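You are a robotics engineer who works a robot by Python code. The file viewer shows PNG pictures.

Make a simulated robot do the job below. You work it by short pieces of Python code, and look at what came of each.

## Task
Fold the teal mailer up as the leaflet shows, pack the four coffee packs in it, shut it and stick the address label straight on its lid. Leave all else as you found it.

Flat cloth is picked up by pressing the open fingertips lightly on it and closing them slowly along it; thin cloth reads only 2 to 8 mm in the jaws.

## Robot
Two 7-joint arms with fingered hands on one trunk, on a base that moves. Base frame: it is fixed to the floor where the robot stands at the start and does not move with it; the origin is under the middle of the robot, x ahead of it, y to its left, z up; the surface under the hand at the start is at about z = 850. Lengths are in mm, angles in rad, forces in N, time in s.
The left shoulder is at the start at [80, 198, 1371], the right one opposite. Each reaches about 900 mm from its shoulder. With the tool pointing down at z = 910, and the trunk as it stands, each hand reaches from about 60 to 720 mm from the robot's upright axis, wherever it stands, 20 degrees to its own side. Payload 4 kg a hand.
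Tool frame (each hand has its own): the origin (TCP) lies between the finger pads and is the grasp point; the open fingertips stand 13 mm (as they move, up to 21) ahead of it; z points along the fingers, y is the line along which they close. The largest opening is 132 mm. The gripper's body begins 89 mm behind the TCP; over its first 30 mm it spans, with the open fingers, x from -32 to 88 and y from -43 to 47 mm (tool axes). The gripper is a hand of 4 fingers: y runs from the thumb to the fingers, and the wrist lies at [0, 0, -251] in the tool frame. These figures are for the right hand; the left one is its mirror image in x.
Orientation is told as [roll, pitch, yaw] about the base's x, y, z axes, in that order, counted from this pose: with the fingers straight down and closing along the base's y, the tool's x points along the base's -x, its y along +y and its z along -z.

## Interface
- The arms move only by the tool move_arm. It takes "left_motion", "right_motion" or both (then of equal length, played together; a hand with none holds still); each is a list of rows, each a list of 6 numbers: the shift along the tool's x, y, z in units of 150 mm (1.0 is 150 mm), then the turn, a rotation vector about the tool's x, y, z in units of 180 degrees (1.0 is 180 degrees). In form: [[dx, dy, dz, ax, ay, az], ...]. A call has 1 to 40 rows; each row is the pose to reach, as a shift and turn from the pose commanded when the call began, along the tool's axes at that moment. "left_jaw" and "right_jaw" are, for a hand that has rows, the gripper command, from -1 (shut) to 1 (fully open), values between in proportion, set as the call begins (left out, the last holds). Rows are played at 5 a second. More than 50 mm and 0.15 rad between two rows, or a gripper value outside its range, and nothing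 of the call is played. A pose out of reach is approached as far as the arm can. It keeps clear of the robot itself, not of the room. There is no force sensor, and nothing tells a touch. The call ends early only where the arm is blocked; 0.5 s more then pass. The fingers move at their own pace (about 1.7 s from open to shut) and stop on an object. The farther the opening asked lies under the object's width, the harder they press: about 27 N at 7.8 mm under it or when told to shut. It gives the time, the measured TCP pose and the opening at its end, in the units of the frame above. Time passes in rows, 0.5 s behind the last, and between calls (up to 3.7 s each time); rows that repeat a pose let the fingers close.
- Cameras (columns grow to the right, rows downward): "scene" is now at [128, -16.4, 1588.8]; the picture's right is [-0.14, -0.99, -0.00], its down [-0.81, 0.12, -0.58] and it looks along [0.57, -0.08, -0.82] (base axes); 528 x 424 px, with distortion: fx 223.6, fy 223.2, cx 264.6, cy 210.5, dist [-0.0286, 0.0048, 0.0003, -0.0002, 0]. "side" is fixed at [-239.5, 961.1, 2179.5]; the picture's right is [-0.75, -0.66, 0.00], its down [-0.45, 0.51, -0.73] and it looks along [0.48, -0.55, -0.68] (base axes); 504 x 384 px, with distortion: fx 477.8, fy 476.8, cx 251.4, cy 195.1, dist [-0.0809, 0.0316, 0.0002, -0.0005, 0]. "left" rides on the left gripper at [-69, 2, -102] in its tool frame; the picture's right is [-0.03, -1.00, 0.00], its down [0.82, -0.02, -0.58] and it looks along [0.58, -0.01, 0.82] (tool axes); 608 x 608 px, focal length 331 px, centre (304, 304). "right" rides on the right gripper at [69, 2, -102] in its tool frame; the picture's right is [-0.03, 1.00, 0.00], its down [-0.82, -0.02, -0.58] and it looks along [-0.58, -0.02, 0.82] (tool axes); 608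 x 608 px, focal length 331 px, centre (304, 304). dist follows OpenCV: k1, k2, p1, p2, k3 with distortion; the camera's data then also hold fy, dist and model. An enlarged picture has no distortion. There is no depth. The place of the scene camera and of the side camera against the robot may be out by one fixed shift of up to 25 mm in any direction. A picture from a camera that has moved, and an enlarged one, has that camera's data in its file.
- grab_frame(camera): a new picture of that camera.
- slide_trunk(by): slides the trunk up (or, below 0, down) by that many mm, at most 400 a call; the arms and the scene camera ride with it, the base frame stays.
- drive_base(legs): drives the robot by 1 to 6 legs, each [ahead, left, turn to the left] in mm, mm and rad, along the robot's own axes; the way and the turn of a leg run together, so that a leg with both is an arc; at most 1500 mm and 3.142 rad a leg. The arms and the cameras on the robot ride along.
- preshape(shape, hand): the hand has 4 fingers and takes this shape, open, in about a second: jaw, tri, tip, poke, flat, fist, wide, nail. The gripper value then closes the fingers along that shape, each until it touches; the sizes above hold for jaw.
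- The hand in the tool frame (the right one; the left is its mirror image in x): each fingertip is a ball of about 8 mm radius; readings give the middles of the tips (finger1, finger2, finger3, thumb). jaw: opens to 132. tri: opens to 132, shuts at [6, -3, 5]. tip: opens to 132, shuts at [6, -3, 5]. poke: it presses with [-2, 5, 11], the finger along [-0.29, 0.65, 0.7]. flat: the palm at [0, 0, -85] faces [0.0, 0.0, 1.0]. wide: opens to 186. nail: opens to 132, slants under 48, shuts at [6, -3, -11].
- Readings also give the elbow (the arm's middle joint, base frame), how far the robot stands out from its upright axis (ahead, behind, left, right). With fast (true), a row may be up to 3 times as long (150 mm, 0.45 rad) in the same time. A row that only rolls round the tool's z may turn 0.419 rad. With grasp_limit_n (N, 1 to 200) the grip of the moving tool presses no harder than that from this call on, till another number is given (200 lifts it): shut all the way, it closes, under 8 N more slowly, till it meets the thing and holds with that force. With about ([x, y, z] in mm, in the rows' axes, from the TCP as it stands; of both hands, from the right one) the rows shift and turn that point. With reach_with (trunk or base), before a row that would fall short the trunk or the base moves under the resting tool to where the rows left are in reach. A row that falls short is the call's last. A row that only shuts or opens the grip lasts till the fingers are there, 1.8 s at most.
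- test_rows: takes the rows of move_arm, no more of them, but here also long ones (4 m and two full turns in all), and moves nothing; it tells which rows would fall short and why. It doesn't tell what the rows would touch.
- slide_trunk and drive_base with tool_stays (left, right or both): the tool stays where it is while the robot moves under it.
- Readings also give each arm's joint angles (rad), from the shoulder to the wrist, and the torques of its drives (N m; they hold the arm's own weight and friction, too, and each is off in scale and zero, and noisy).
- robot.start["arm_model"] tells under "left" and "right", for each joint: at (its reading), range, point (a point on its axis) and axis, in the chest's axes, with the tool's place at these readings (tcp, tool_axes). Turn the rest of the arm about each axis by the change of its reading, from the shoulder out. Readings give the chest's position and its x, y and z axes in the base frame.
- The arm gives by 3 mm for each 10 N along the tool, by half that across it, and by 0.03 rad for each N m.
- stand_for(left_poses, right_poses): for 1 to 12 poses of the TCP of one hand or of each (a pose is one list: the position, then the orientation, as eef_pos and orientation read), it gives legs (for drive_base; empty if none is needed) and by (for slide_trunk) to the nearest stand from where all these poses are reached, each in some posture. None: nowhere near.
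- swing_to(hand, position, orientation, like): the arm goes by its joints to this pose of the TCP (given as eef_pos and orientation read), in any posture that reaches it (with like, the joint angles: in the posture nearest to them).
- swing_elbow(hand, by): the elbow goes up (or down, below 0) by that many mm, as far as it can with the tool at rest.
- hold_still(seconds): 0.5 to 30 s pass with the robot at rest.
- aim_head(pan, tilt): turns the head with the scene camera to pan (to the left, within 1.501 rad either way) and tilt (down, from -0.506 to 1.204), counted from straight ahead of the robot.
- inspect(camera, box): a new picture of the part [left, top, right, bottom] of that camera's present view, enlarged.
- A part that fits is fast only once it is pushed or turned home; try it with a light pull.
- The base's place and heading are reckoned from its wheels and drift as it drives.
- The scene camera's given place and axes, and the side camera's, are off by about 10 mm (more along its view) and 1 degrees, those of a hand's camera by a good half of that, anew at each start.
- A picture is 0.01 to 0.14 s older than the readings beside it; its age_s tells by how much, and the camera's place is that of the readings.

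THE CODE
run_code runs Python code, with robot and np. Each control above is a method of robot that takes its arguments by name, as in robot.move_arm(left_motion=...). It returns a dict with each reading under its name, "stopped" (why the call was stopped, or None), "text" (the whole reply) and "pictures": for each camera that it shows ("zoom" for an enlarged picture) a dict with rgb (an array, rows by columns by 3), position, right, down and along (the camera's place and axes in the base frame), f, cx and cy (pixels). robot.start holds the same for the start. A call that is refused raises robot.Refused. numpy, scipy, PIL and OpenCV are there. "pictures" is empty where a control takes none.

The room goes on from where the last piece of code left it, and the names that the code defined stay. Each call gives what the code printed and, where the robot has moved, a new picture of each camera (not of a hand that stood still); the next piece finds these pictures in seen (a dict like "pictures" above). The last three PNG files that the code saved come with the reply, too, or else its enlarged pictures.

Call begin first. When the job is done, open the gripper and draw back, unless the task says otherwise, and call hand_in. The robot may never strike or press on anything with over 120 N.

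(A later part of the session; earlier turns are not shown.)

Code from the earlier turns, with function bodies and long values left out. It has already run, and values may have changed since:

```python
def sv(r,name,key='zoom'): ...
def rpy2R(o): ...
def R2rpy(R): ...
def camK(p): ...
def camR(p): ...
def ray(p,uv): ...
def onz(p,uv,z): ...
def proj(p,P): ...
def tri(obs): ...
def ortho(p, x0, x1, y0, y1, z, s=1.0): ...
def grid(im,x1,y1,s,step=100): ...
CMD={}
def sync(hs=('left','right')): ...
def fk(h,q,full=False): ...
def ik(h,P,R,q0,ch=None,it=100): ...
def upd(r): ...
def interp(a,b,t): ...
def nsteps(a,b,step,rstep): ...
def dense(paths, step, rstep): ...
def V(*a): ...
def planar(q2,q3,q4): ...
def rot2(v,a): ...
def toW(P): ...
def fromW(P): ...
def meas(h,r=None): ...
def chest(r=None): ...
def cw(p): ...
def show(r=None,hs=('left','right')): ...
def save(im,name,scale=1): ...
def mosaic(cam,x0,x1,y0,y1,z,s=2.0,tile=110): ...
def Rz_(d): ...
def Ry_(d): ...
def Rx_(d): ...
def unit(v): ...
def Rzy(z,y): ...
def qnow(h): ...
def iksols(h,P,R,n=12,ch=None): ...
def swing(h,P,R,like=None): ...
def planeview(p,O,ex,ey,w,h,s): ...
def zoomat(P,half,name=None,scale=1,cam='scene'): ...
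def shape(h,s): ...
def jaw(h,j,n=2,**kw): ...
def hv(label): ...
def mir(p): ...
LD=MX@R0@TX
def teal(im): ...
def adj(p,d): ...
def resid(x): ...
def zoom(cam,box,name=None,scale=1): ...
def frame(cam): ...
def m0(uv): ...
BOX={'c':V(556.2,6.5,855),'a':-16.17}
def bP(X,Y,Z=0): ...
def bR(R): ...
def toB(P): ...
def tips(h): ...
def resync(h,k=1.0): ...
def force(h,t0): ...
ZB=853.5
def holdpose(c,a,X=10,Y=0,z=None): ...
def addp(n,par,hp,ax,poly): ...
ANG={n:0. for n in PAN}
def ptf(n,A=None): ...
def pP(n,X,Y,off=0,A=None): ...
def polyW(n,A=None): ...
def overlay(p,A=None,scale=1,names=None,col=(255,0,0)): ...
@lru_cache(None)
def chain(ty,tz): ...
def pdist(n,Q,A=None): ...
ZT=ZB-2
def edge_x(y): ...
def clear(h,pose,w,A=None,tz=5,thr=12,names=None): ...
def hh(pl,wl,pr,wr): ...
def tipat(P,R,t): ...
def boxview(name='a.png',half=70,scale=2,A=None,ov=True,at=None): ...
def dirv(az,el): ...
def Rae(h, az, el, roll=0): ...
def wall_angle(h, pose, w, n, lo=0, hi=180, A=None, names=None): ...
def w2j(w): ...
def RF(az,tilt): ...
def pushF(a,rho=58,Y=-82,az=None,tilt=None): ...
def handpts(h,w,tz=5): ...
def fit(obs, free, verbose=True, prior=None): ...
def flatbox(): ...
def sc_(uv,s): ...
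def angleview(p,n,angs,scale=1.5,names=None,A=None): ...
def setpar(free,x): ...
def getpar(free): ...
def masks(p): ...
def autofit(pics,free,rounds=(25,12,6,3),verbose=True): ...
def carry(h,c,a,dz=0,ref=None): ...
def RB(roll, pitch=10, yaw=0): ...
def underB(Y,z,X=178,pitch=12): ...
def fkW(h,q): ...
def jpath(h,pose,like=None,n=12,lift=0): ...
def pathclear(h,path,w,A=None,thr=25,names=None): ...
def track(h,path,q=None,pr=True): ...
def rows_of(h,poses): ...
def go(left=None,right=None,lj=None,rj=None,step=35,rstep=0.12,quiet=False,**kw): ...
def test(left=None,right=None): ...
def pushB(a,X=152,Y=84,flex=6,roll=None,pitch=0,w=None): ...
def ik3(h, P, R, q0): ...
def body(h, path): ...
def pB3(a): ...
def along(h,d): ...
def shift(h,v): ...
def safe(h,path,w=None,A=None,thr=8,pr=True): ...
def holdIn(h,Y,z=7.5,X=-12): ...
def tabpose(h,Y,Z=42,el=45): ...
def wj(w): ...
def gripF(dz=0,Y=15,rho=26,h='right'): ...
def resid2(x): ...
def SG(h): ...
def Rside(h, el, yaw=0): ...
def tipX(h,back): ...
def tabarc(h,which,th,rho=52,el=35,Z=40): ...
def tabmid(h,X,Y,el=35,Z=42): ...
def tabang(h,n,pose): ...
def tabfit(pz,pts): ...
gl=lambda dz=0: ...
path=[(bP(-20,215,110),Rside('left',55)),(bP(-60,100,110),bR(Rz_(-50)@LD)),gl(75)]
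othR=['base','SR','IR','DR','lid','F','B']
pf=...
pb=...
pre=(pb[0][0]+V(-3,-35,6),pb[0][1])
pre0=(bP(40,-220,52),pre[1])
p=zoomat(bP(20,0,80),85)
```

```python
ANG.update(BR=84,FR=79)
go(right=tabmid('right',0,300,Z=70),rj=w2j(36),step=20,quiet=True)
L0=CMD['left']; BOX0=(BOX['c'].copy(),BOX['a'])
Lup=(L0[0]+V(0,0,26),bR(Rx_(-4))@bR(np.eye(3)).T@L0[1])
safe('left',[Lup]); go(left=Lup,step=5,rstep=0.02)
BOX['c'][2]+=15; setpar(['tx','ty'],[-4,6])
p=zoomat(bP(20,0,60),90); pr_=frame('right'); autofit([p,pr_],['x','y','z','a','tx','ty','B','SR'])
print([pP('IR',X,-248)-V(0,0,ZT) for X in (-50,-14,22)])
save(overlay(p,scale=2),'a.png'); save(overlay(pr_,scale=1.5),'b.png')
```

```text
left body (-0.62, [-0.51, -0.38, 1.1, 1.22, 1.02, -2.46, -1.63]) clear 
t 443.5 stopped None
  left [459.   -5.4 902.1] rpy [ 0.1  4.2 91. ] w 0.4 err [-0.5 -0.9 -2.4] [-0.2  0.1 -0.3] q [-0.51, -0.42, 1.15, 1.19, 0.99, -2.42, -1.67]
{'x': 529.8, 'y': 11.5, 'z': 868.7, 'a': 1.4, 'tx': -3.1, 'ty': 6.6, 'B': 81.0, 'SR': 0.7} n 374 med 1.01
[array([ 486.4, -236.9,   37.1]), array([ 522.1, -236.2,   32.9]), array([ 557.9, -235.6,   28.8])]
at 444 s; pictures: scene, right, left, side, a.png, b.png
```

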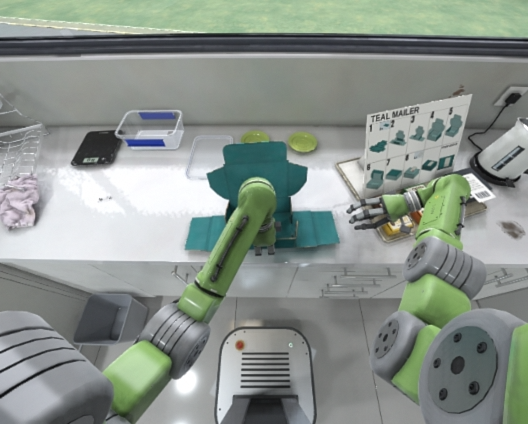

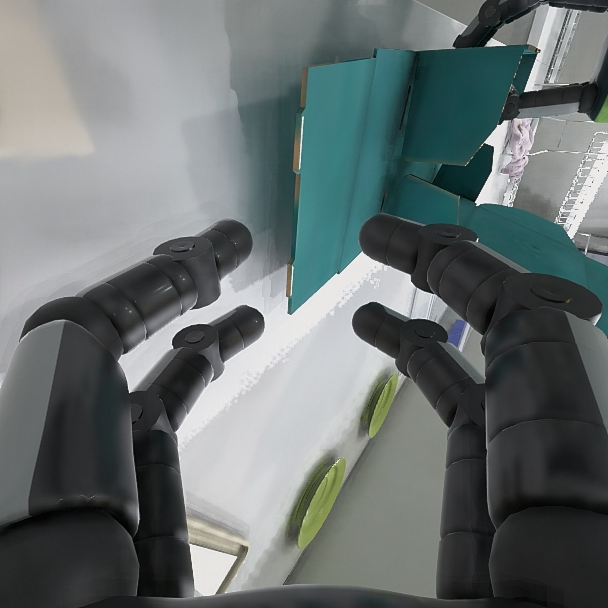

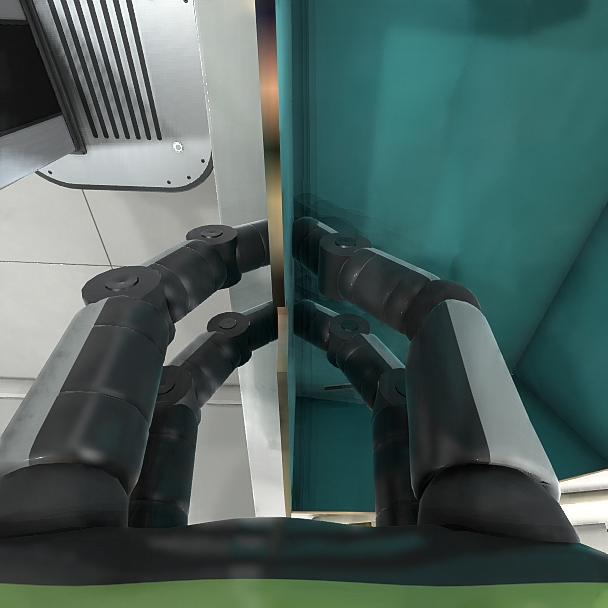

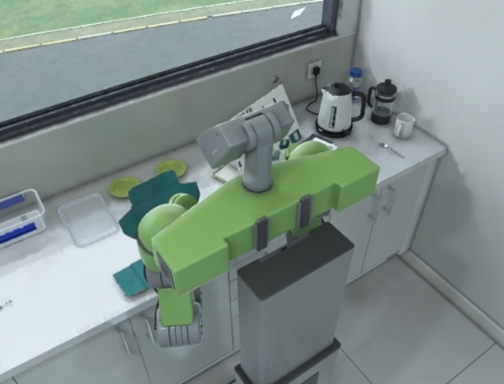

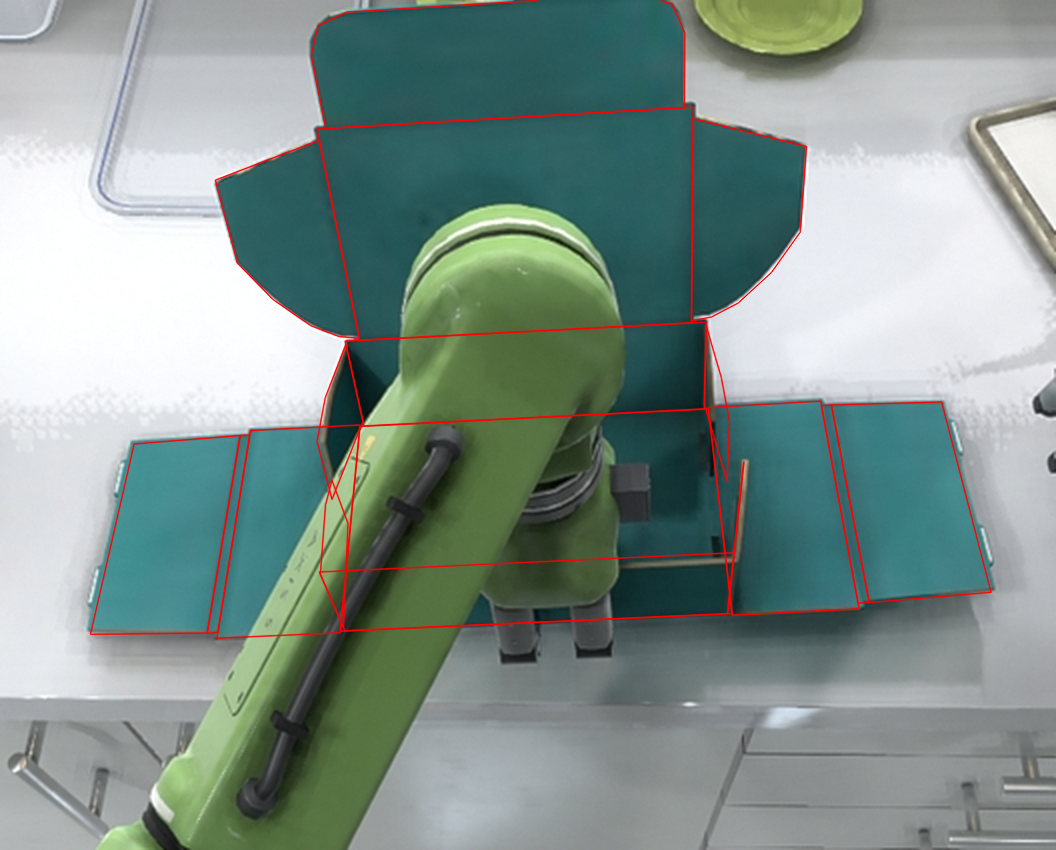

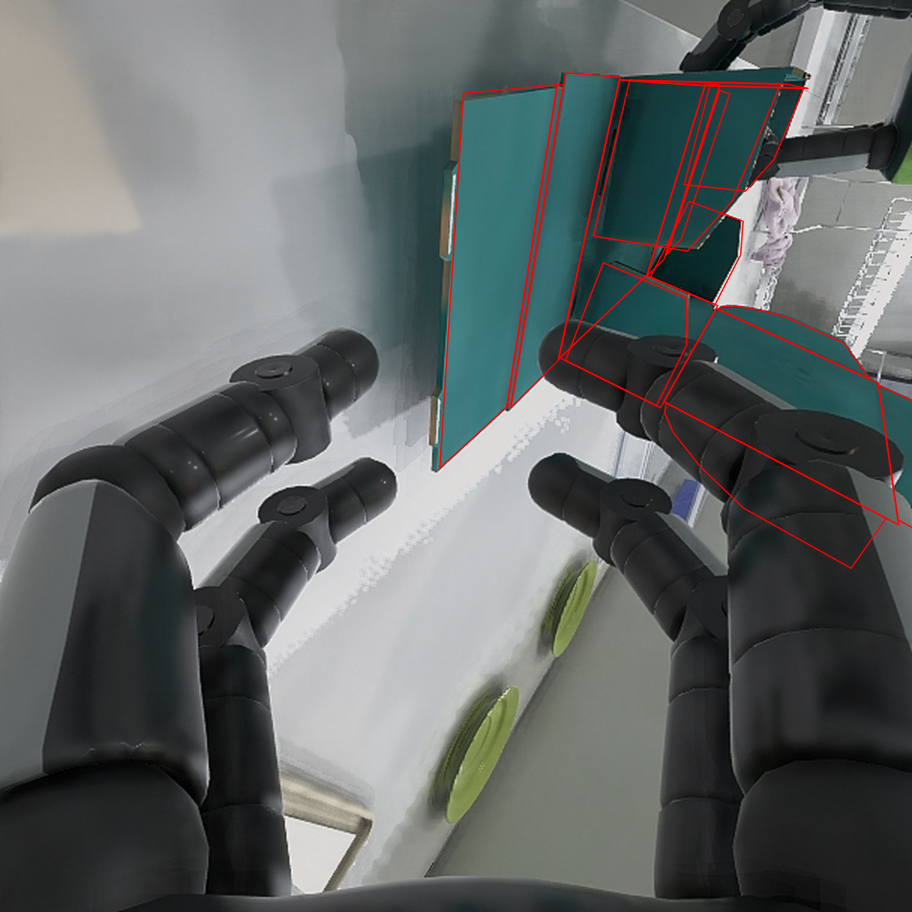

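```python
WS=36
def Tat(h,Y,Z,el,X=-5,w=None):
    w=w or WS; return tipat(bP(X,SG(h)*Y,Z),Rside(h,el),(0,-(w/2+8),5))
def Lat(h,Y,Z,el,X=-5,w=None):
    w=w or WS; return tipat(bP(X,SG(h)*Y,Z),Rside(h,el),(0,(w/2+8),5))
lifted=(BOX['c'].copy(),BOX['tx'],BOX['ty'])
BOX['c'][2]=ZB
ins=[Tat('right',275,12.5,35),Tat('right',232,12.5,35),Tat('right',231,20,35)]
BOX['c']=lifted[0].copy()
print([clear('right',q,WS) for q in ins]); safe('right',ins)
go(right=ins[0],step=12,quiet=True); resync('right',0.6); go(right=ins[0],quiet=True); print(tips('right')[:,2]-ZT)
go(right=ins[1:],step=6)
go(left=(L0[0]+V(0,0,1),L0[1]),step=5,rstep=0.02,quiet=True)
jaw('left',w2j(36),n=3)
BOX['c']=BOX0[0].copy(); BOX['a']=BOX0[1]; flatbox(); ANG['SR']=12
go(left=shift('left',(0,0,75)),step=20,quiet=True)
p=zoomat(bP(20,0,60),90); pr_=frame('right'); autofit([p,pr_],['x','y','a','z','tx','B','SR'])
save(overlay(p,scale=2),'a.png')
```

```text
[{'table': (0.2, -9)}, {'IR': (5.2, 4), 'table': (0.2, -9)}, {'IR': (-2.3, 4), 'table': (7.7, -9)}]
right body (-0.48, [0.5, -0.04, 1.05, 0.46, 1.83, -2.49, -1.0]) clear 
[58.4 57.3 15.1 14.8]
t 447.9 stopped None
  right [ 530.9 -208.1  898.1] rpy [55.1  0.   0.9] w 34.4 err [0.6 0.7 0.4] [ 0.1  0.  -0.5] q [0.49, -0.06, 1.1, 0.42, 1.81, -2.46, -1.02]
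{'x': 532.2, 'y': 14.6, 'a': 1.2, 'z': 854.9, 'tx': -1.7, 'B': 81.8, 'SR': 9.6} n 405 med 1.06
at 452 s; pictures: scene, right, left, side, a.png
```

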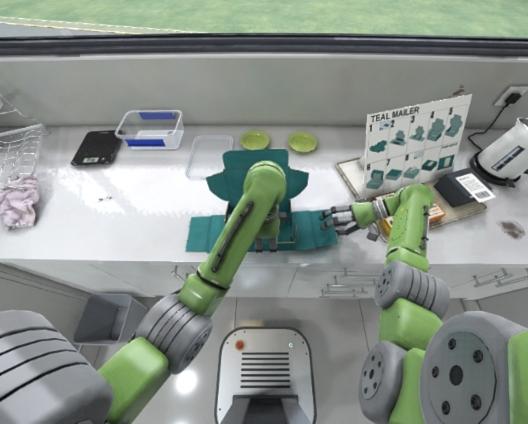

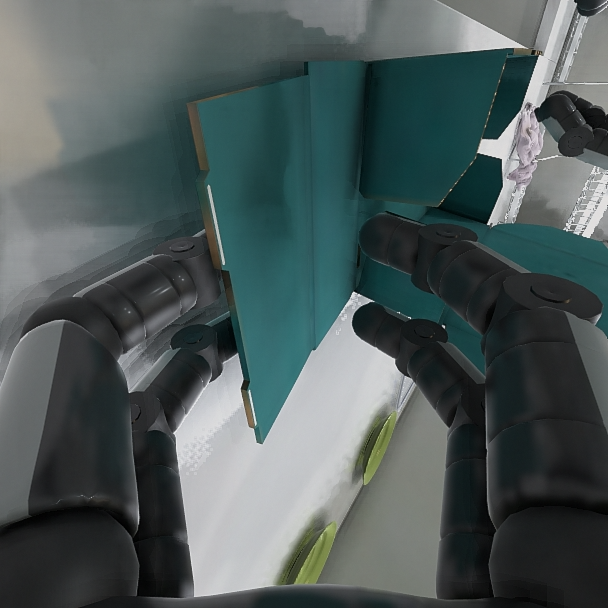

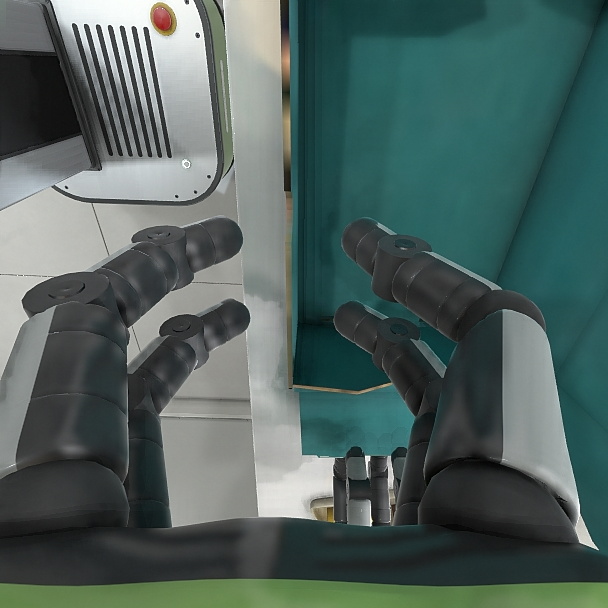

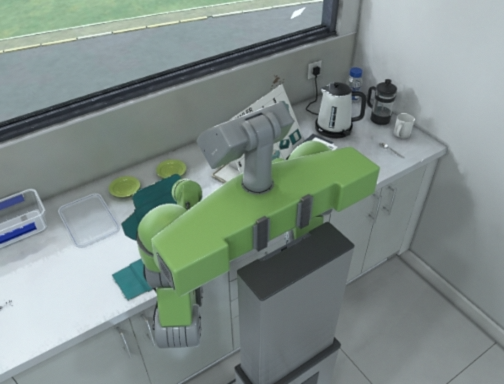

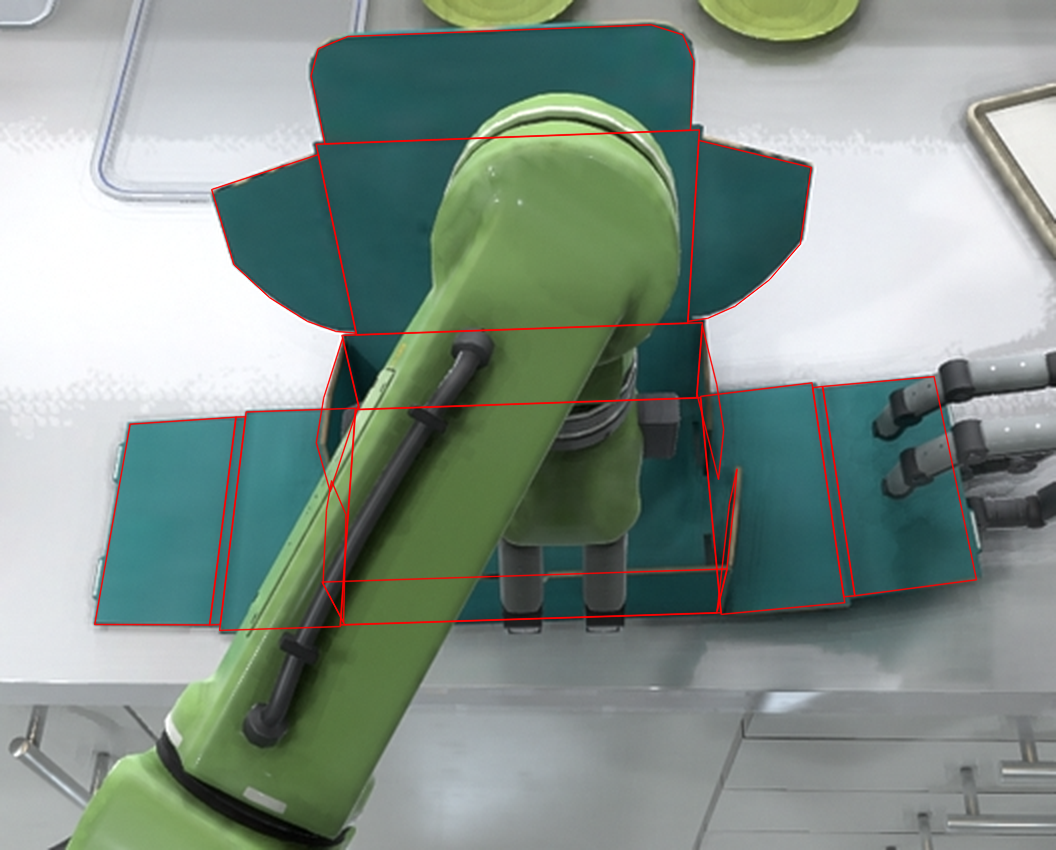

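```python
flatbox()
hl=holdIn('left',38,z=6.5,X=-8)
path=[(bP(-40,15,100),bR(Rz_(-45)@LD)),(hl[0]+V(0,0,92),hl[1]),(hl[0]+V(0,0,24),hl[1])]
safe('left',path,36); go(left=path[:2],quiet=True); resync('left',0.8); go(left=path[2],step=20,quiet=True); go(left=hl,step=5)
def sname(h): return 'L' if h=='left' else 'R'
def arcS(h,S,flex=6,Yf=231,el=None):
    n=sname(h); el=np.interp(S,[10,40,88],[35,42,60]) if el is None else el
    P=pP('I'+n,-5,SG(h)*Yf,-9,{'S'+n:S,'P'+n:flex,'I'+n:flex})
    return tipat(P,Rside(h,el),(0,-(WS/2+8),5))
Ss=(12,25,40,55,70,84)
a1=[arcS('right',S,flex=np.interp(S,[10,25],[2,7])) for S in Ss]
for S,q in zip(Ss,a1): print(toB(q[0]),clear('right',q,WS,{'SR':S,'PR':7,'IR':7}),hh(hl,36,q,WS))
safe('right',a1); go(right=a1,step=7,rstep=0.06)
ANG.update(SR=84,PR=7,IR=7)
save(overlay(zoomat(bP(0,-80,60),55),scale=2),'a.png'); save(overlay(frame('right'),scale=1.5),'b.png')
```

```text
left body (-0.58, [-0.51, -0.42, 1.4, 0.99, 1.07, -2.61, -1.28]) clear {'FL': (7.9, -43)}
t 458.4 stopped None
  left [522.2  52.6 867. ] rpy [   0.1    0.3 -179. ] w 37.7 err [-1.2  0.2  7. ] [-0.1 -0.3 -0.2] q [-0.35, -0.32, 1.29, 0.77, 0.75, -2.15, -0.46]
[  -5.  -218.8   44.8] {'IR': (7.7, 4), 'table': (8.7, -9)} 167.1
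[  -5.  -206.1   78.4] {'IR': (0.0, 4)} 159.0
[  -5.  -186.5  104.4] {'IR': (0.0, 4)} 147.7
[  -5.  -159.7  124.1] {'IR': (0.0, 4)} 120.6
[  -5.  -128.5  136.6] {'IR': (0.0, 4)} 90.1
[ -5.  -97.1 140.7] {'IR': (0.0, 4)} 59.4
right body (-0.24, [0.16, -0.33, 1.36, 0.91, 1.76, -2.6, -0.41]) clear 
t 465.0 stopped None
  right [528.3 -81.6 993.7] rpy [31.7 -0.1  0.8] w 35.3 err [-1.1  0.9 -0.5] [ 0.2 -0.1 -0.4] q [0.03, -0.46, 1.63, 0.72, 1.48, -2.38, -0.54]
at 465 s; pictures: scene, right, left, side, a.png, b.png
```

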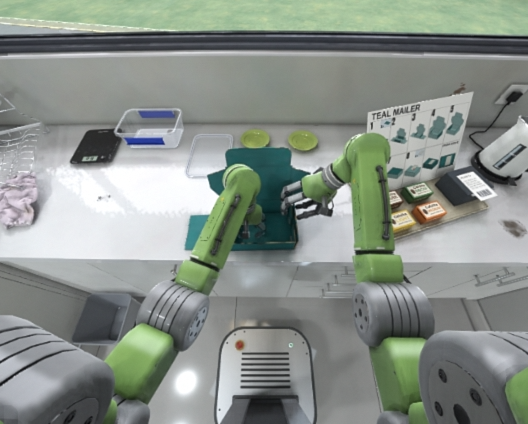

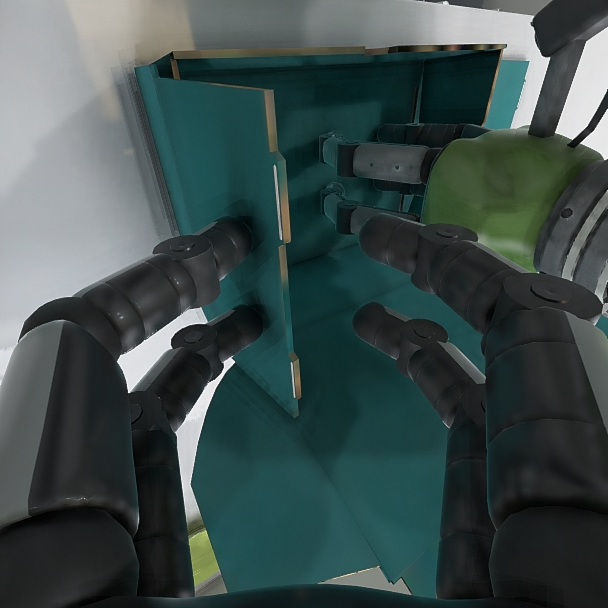

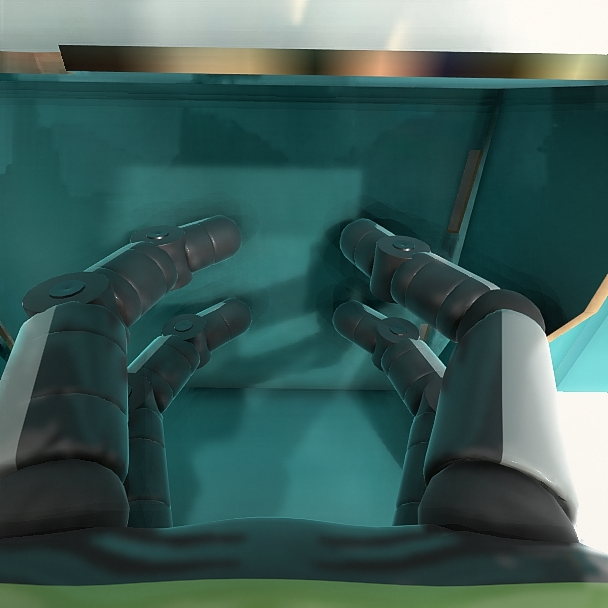

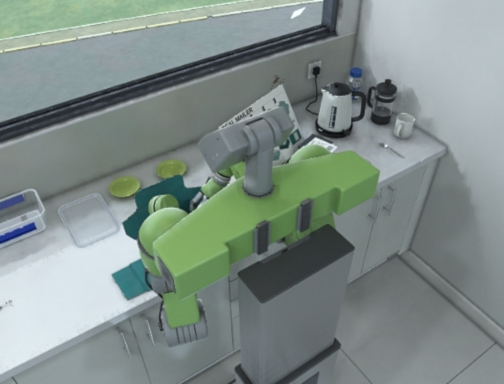

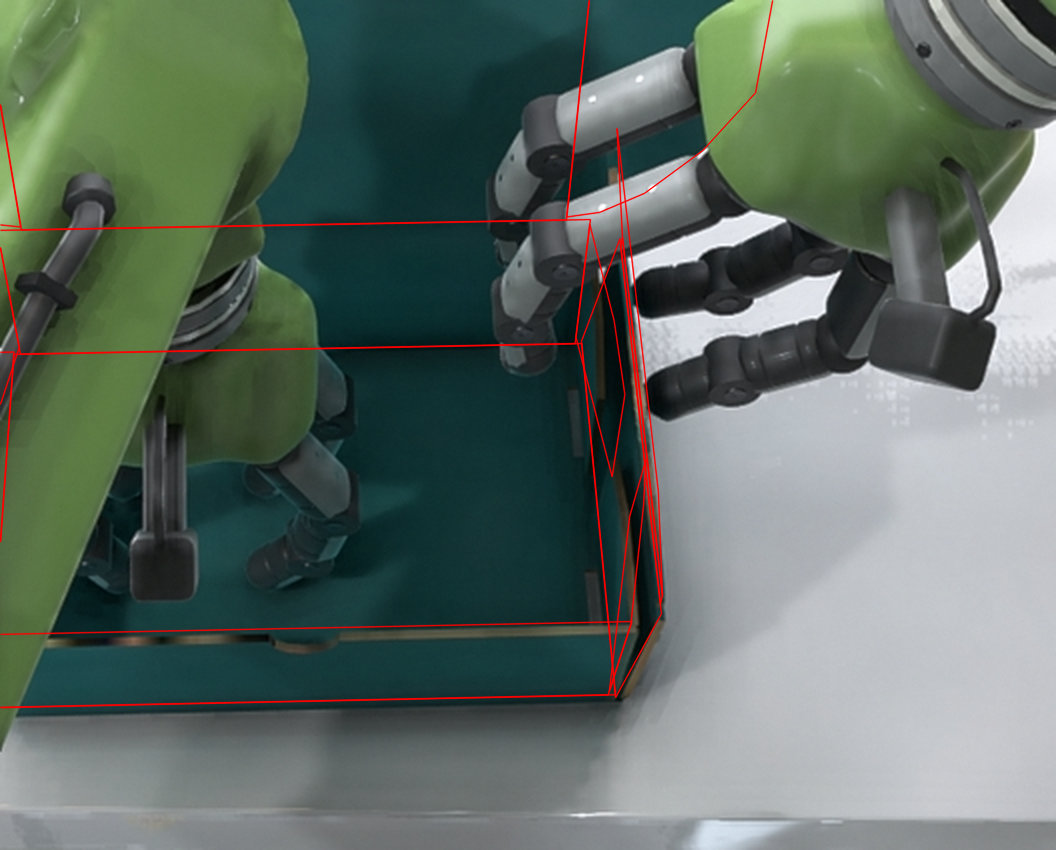

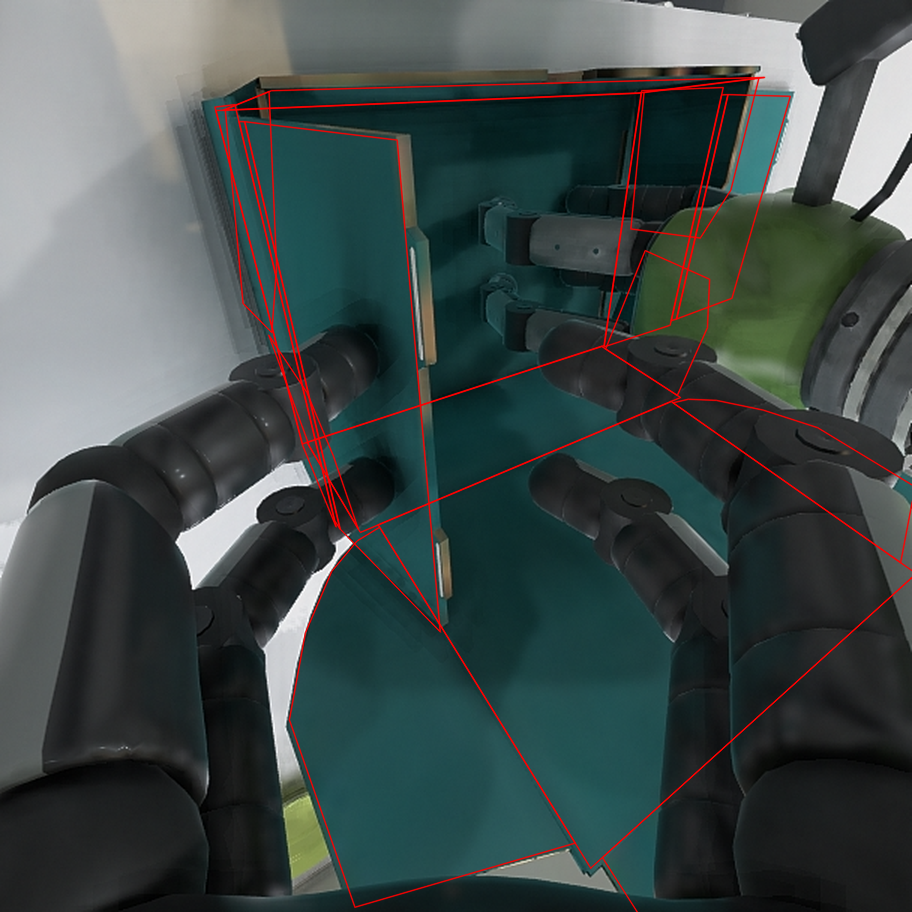

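```python
bk=[arcS('right',70,5),arcS('right',52,2),arcS('right',40,0)]
go(right=bk,step=12,rstep=0.1,quiet=True)
go(right=along('right',-45),step=15,quiet=True)
ANG.update(SR=48,PR=0,IR=0)
p=zoomat(bP(20,0,60),90); pr_=frame('right'); autofit([p,pr_],['x','y','a','B','SR','IR'])
save(angleview(zoomat(bP(0,-100,50),36),'BR',(80,90,100),scale=2,names=['base','FR','SR','IR']),'a.png')
```

```text
{'x': 531.1, 'y': 14.0, 'a': 1.5, 'B': 82.0, 'SR': 50.8, 'IR': 7.6} n 369 med 0.89
at 469 s; pictures: scene, right, side, a.png
```

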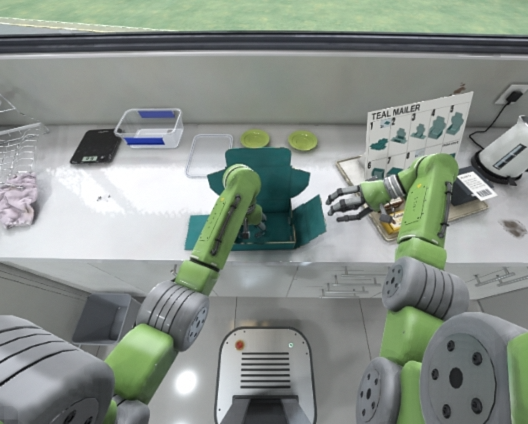

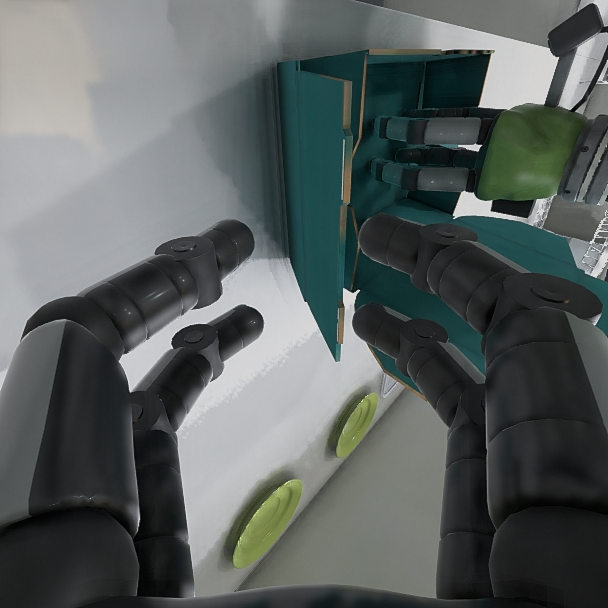

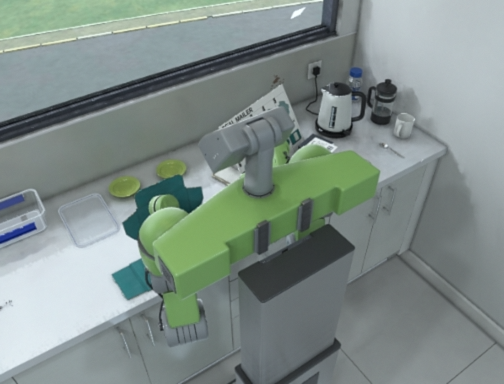

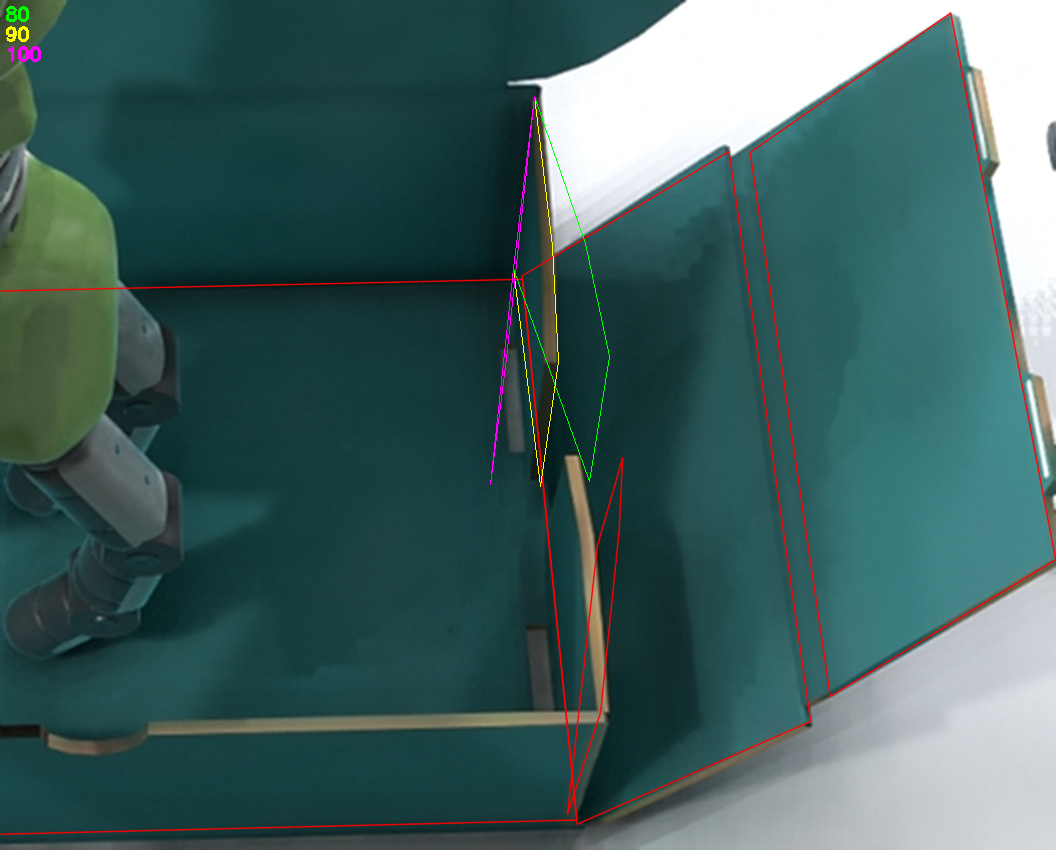

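```python
ANG.update(BR=91,FR=89)
def rollpath(h,S0):
    n=sname(h)
    def Lon(S,fl): return tipat(pP('I'+n,-5,SG(h)*215,-9,{'S'+n:S,'P'+n:fl/2,'I'+n:fl/2}),Rside(h,25),(0,WS/2+8,5))
    A_=[Lon(S0-14,6),Lon(S0,8),Lon((S0+90)/2,12),Lon(87,18)]
    B_=[Tat(h,118,Z,el) for Z,el in ((60,28),(58,40),(56,52),(54,64))]
    C_=[Tat(h,118,Z,el) for Z,el in ((52,74),(47,84),(35,84),(20,84))]
    return A_,B_,C_
A_,B_,C_=rollpath('right',51)
def Iang(h,q,w,P=45):
    n=sname(h); H=handpts(h,w); H=H[H[:,1]>0]; Q=q[0]+H[:,:3]@q[1].T
    for t in np.arange(185,-10,-1.):
        d=pdist('I'+n,Q,{'S'+n:90,'P'+n:t/2,'I'+n:t/2})-H[:,3]-1
        if d.min()<0: return float(t),int(H[d.argmin(),2])
for q in A_+B_+C_: print(toB(q[0]),Iang('right',q,WS),clear('right',q,WS,names=['base','F','B','lid','DR','FR','BR']),hh(CMD['left'],36,q,WS))
pre=(A_[0][0]+V(0,-15,0),A_[0][1])
safe('right',[pre,A_[0]],WS); safe('right',[pre]+A_+B_+C_)
go(right=[pre,A_[0]],step=15,quiet=True); resync('right',0.5)
go(right=A_[1:]+B_,step=6,rstep=0.05); show(hs=['left'])
ANG.update(SR=90,PR=48,IR=48)
save(overlay(zoomat(bP(0,-80,60),50),scale=2),'a.png'); save(frame('right')['rgb'],'b.png',1.5)
```

```text
[  -5.  -212.6   38.6] None {'table': (-2.9, -9)} 164.9
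[  -5.  -194.3   59.3] None {} 149.1
[  -5.  -160.5   79.5] None {} 122.0
[  -5.  -126.1   86.1] (9.0, 4) {} 93.1
[  -5.  -110.2   85.3] (35.0, 4) {'FR': (3.1, 4), 'BR': (5.2, 4)} 76.9
[  -5.  -105.1   81.1] (55.0, 4) {'FR': (3.1, 4), 'BR': (5.1, 4)} 65.3
[  -5.  -100.6   75.9] (76.0, 4) {'FR': (3.1, 4), 'BR': (5.1, 4)} 54.5
[ -5.  -96.8  69.9] (96.0, 4) {'FR': (3.1, 4), 'BR': (5.1, 4)} 43.8
[ -5.  -94.4  64. ] (112.0, 4) {'FR': (3.1, 4), 'BR': (5.1, 4)} 33.0
[ -5.  -92.7  54.7] (129.0, 4) {'FR': (3.1, 4), 'BR': (5.1, 4)} 22.2
[ -5.  -92.7  42.7] (140.0, 4) {'FR': (3.1, 4), 'BR': (5.1, 4)} 18.7
[ -5.  -92.7  27.7] (150.0, 4) {'FR': (3.1, 4), 'BR': (5.1, 4)} 15.5
right body (-0.47, [0.51, -0.05, 1.35, 0.14, 1.85, -2.49, -1.02]) clear {'table': (-2.9, -9)}
right body (-0.19, [0.11, -0.39, 1.35, 0.8, 1.49, -2.26, -0.74]) clear 
t 478.1 stopped None
  right [526.5 -82.9 923.9] rpy [26.3  0.   1.5] w 37.0 err [-2.1 -0.   0.5] [0.3 0.  0. ] q [-0.02, -0.46, 1.49, 0.74, 1.24, -2.2, -0.71]
t 478.1 stopped None
  left [524.2  52.  867.6] rpy [   0.2    0.5 -179. ] w 36.9 err [ 0.8 -0.4  7.6] [-0.2 -0.5 -0.2] q [-0.35, -0.32, 1.29, 0.77, 0.75, -2.15, -0.46]
at 478 s; pictures: scene, right, side, a.png, b.png
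```

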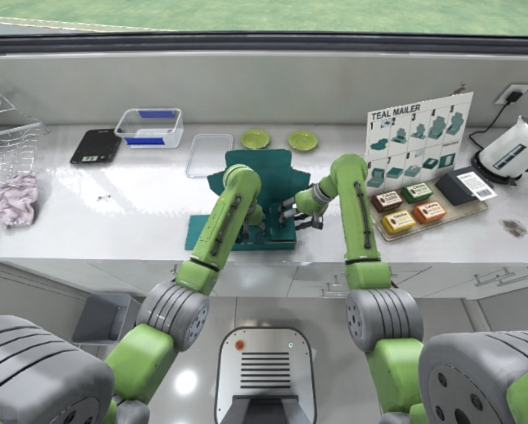

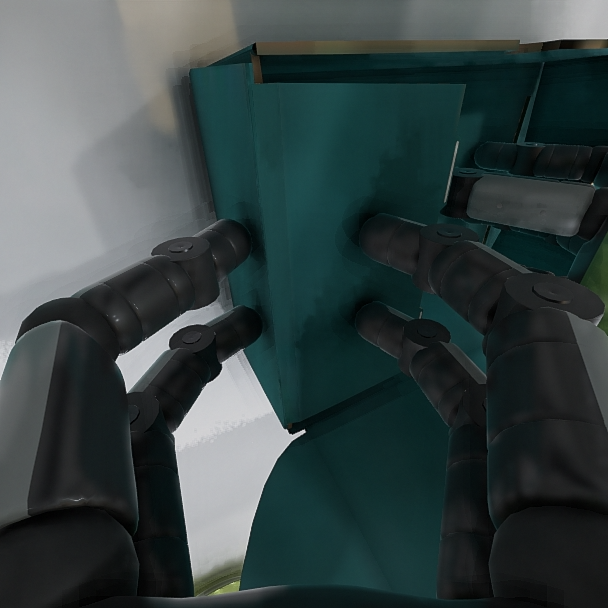

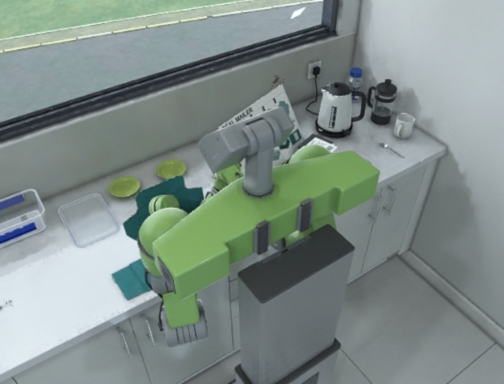

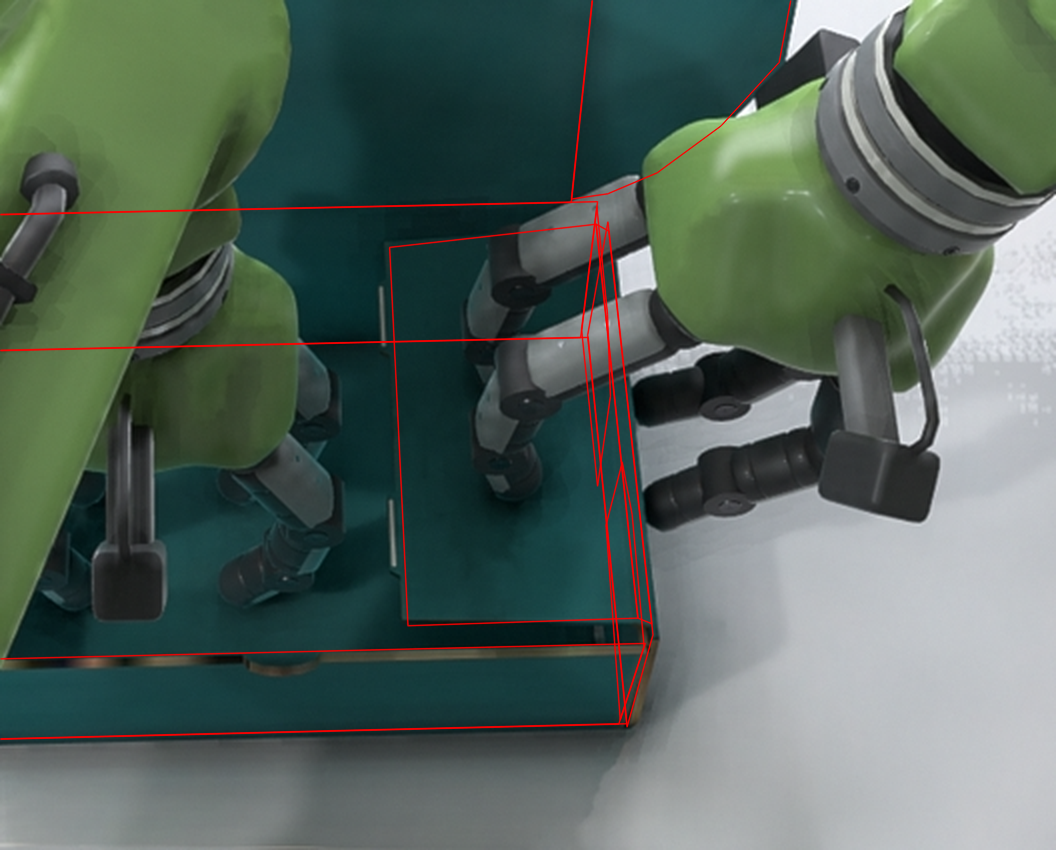

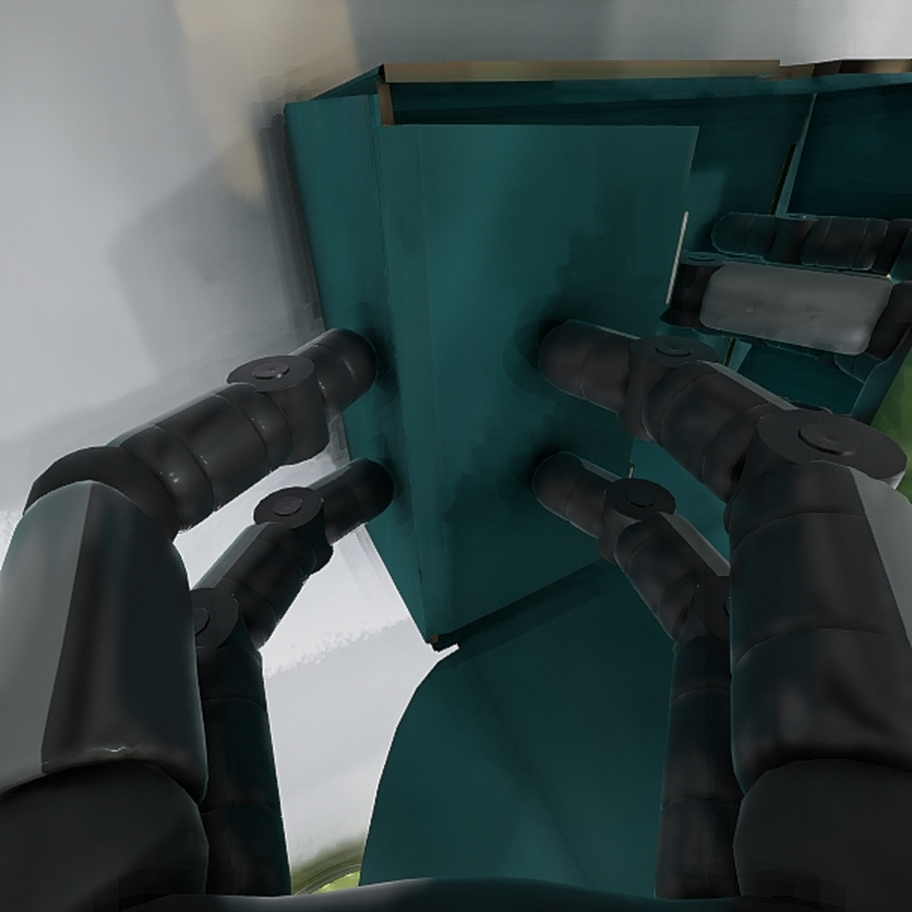

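```python
go(right=C_,step=5,rstep=0.05); show(hs=['left'])
ANG.update(SR=90,PR=75,IR=75)
save(overlay(zoomat(bP(0,-80,40),45),scale=2,names=['base','IR']),'a.png'); save(frame('right')['rgb'],'b.png',1.5)
print(toB(tips('right')))
```

```text
t 481.4 stopped None
  right [527.7 -78.7 882.4] rpy [ 6.  -0.1  1.3] w 36.6 err [-0.8  0.1  1.2] [ 0.  -0.1 -0.1] q [-0.24, -0.39, 1.4, 0.75, 0.85, -2.15, -0.59]
t 481.4 stopped None
  left [525.2  53.  867. ] rpy [   0.2    0.5 -178.9] w 38.4 err [1.8 0.6 7. ] [-0.2 -0.5 -0.2] q [-0.35, -0.32, 1.29, 0.77, 0.75, -2.15, -0.46]
[[ -24.   -65.8   26.7]
 [  12.4  -66.5   26. ]
 [  12.4 -118.    21.1]
 [ -24.1 -118.    20.8]]
at 481 s; pictures: scene, right, side, a.png, b.png
```

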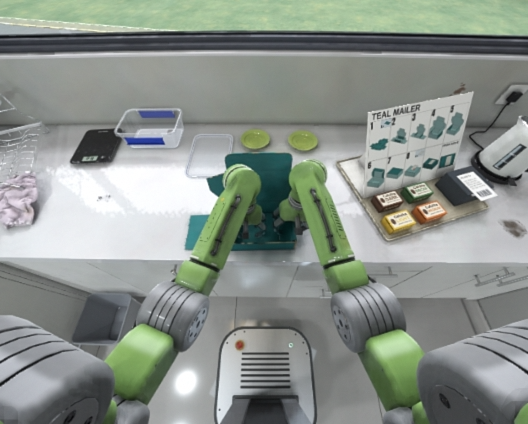

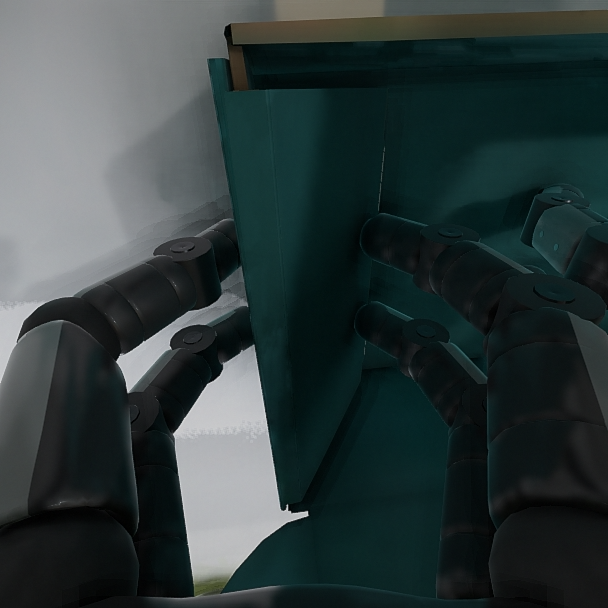

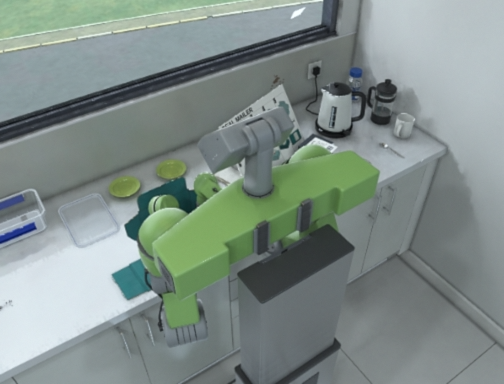

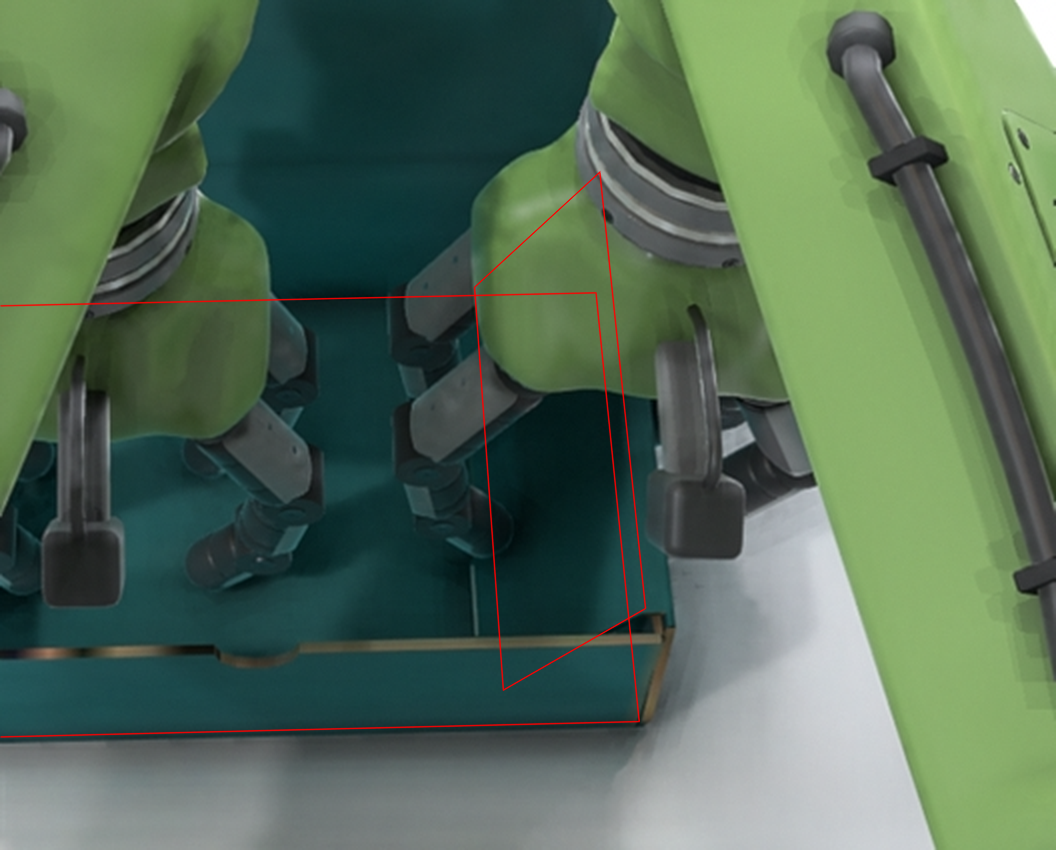

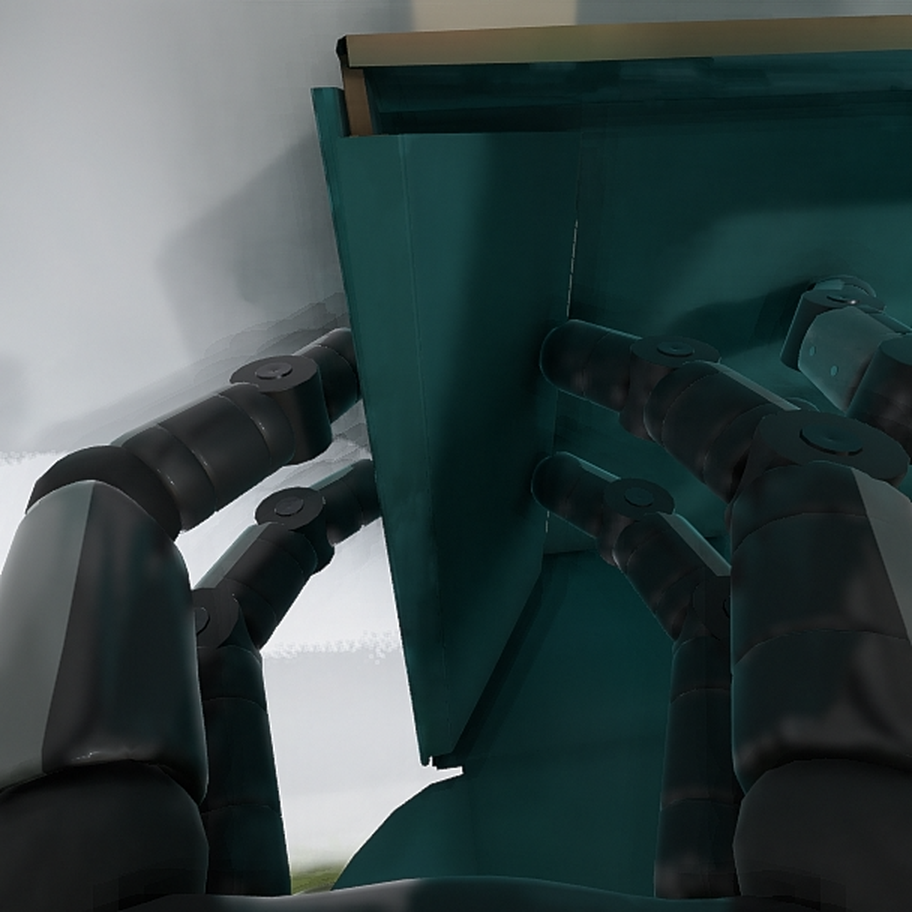

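```python
def mid(h,Y,Z=22,el=84,X=-5): return tipat(bP(X,SG(h)*Y,Z),Rside(h,el),(0,0,5))
go(right=mid('right',98,22.5),step=4,quiet=True)
go(right=[mid('right',105.5,22,86)]*5,rj=-1,step=10,grasp_limit_n=7); show(hs=['left'])
print(toB(tips('right')))
save(zoomat(bP(0,-80,40),45)['rgb'],'a.png',2); save(frame('right')['rgb'],'b.png',1.5)
```

```text
t 483.8 stopped None
  right [527.4 -92.1 880. ] rpy [4.2 0.  1.3] w 18.9 err [-1.4 -0.2 -0.5] [ 0.2  0.  -0.1] q [-0.22, -0.39, 1.4, 0.75, 0.82, -2.15, -0.6]
t 483.8 stopped None
  left [523.6  51.2 867.8] rpy [   0.5    0.2 -178.8] w 34.5 err [ 0.3 -1.3  7.8] [-0.5 -0.2 -0.1] q [-0.35, -0.32, 1.29, 0.76, 0.76, -2.15, -0.45]
[[ -23.8  -75.4   24. ]
 [  11.3  -75.4   22.9]
 [  12.9 -118.2   19.7]
 [ -24.8 -118.1   19.2]]
at 484 s; pictures: scene, right, left, side, a.png, b.png
```

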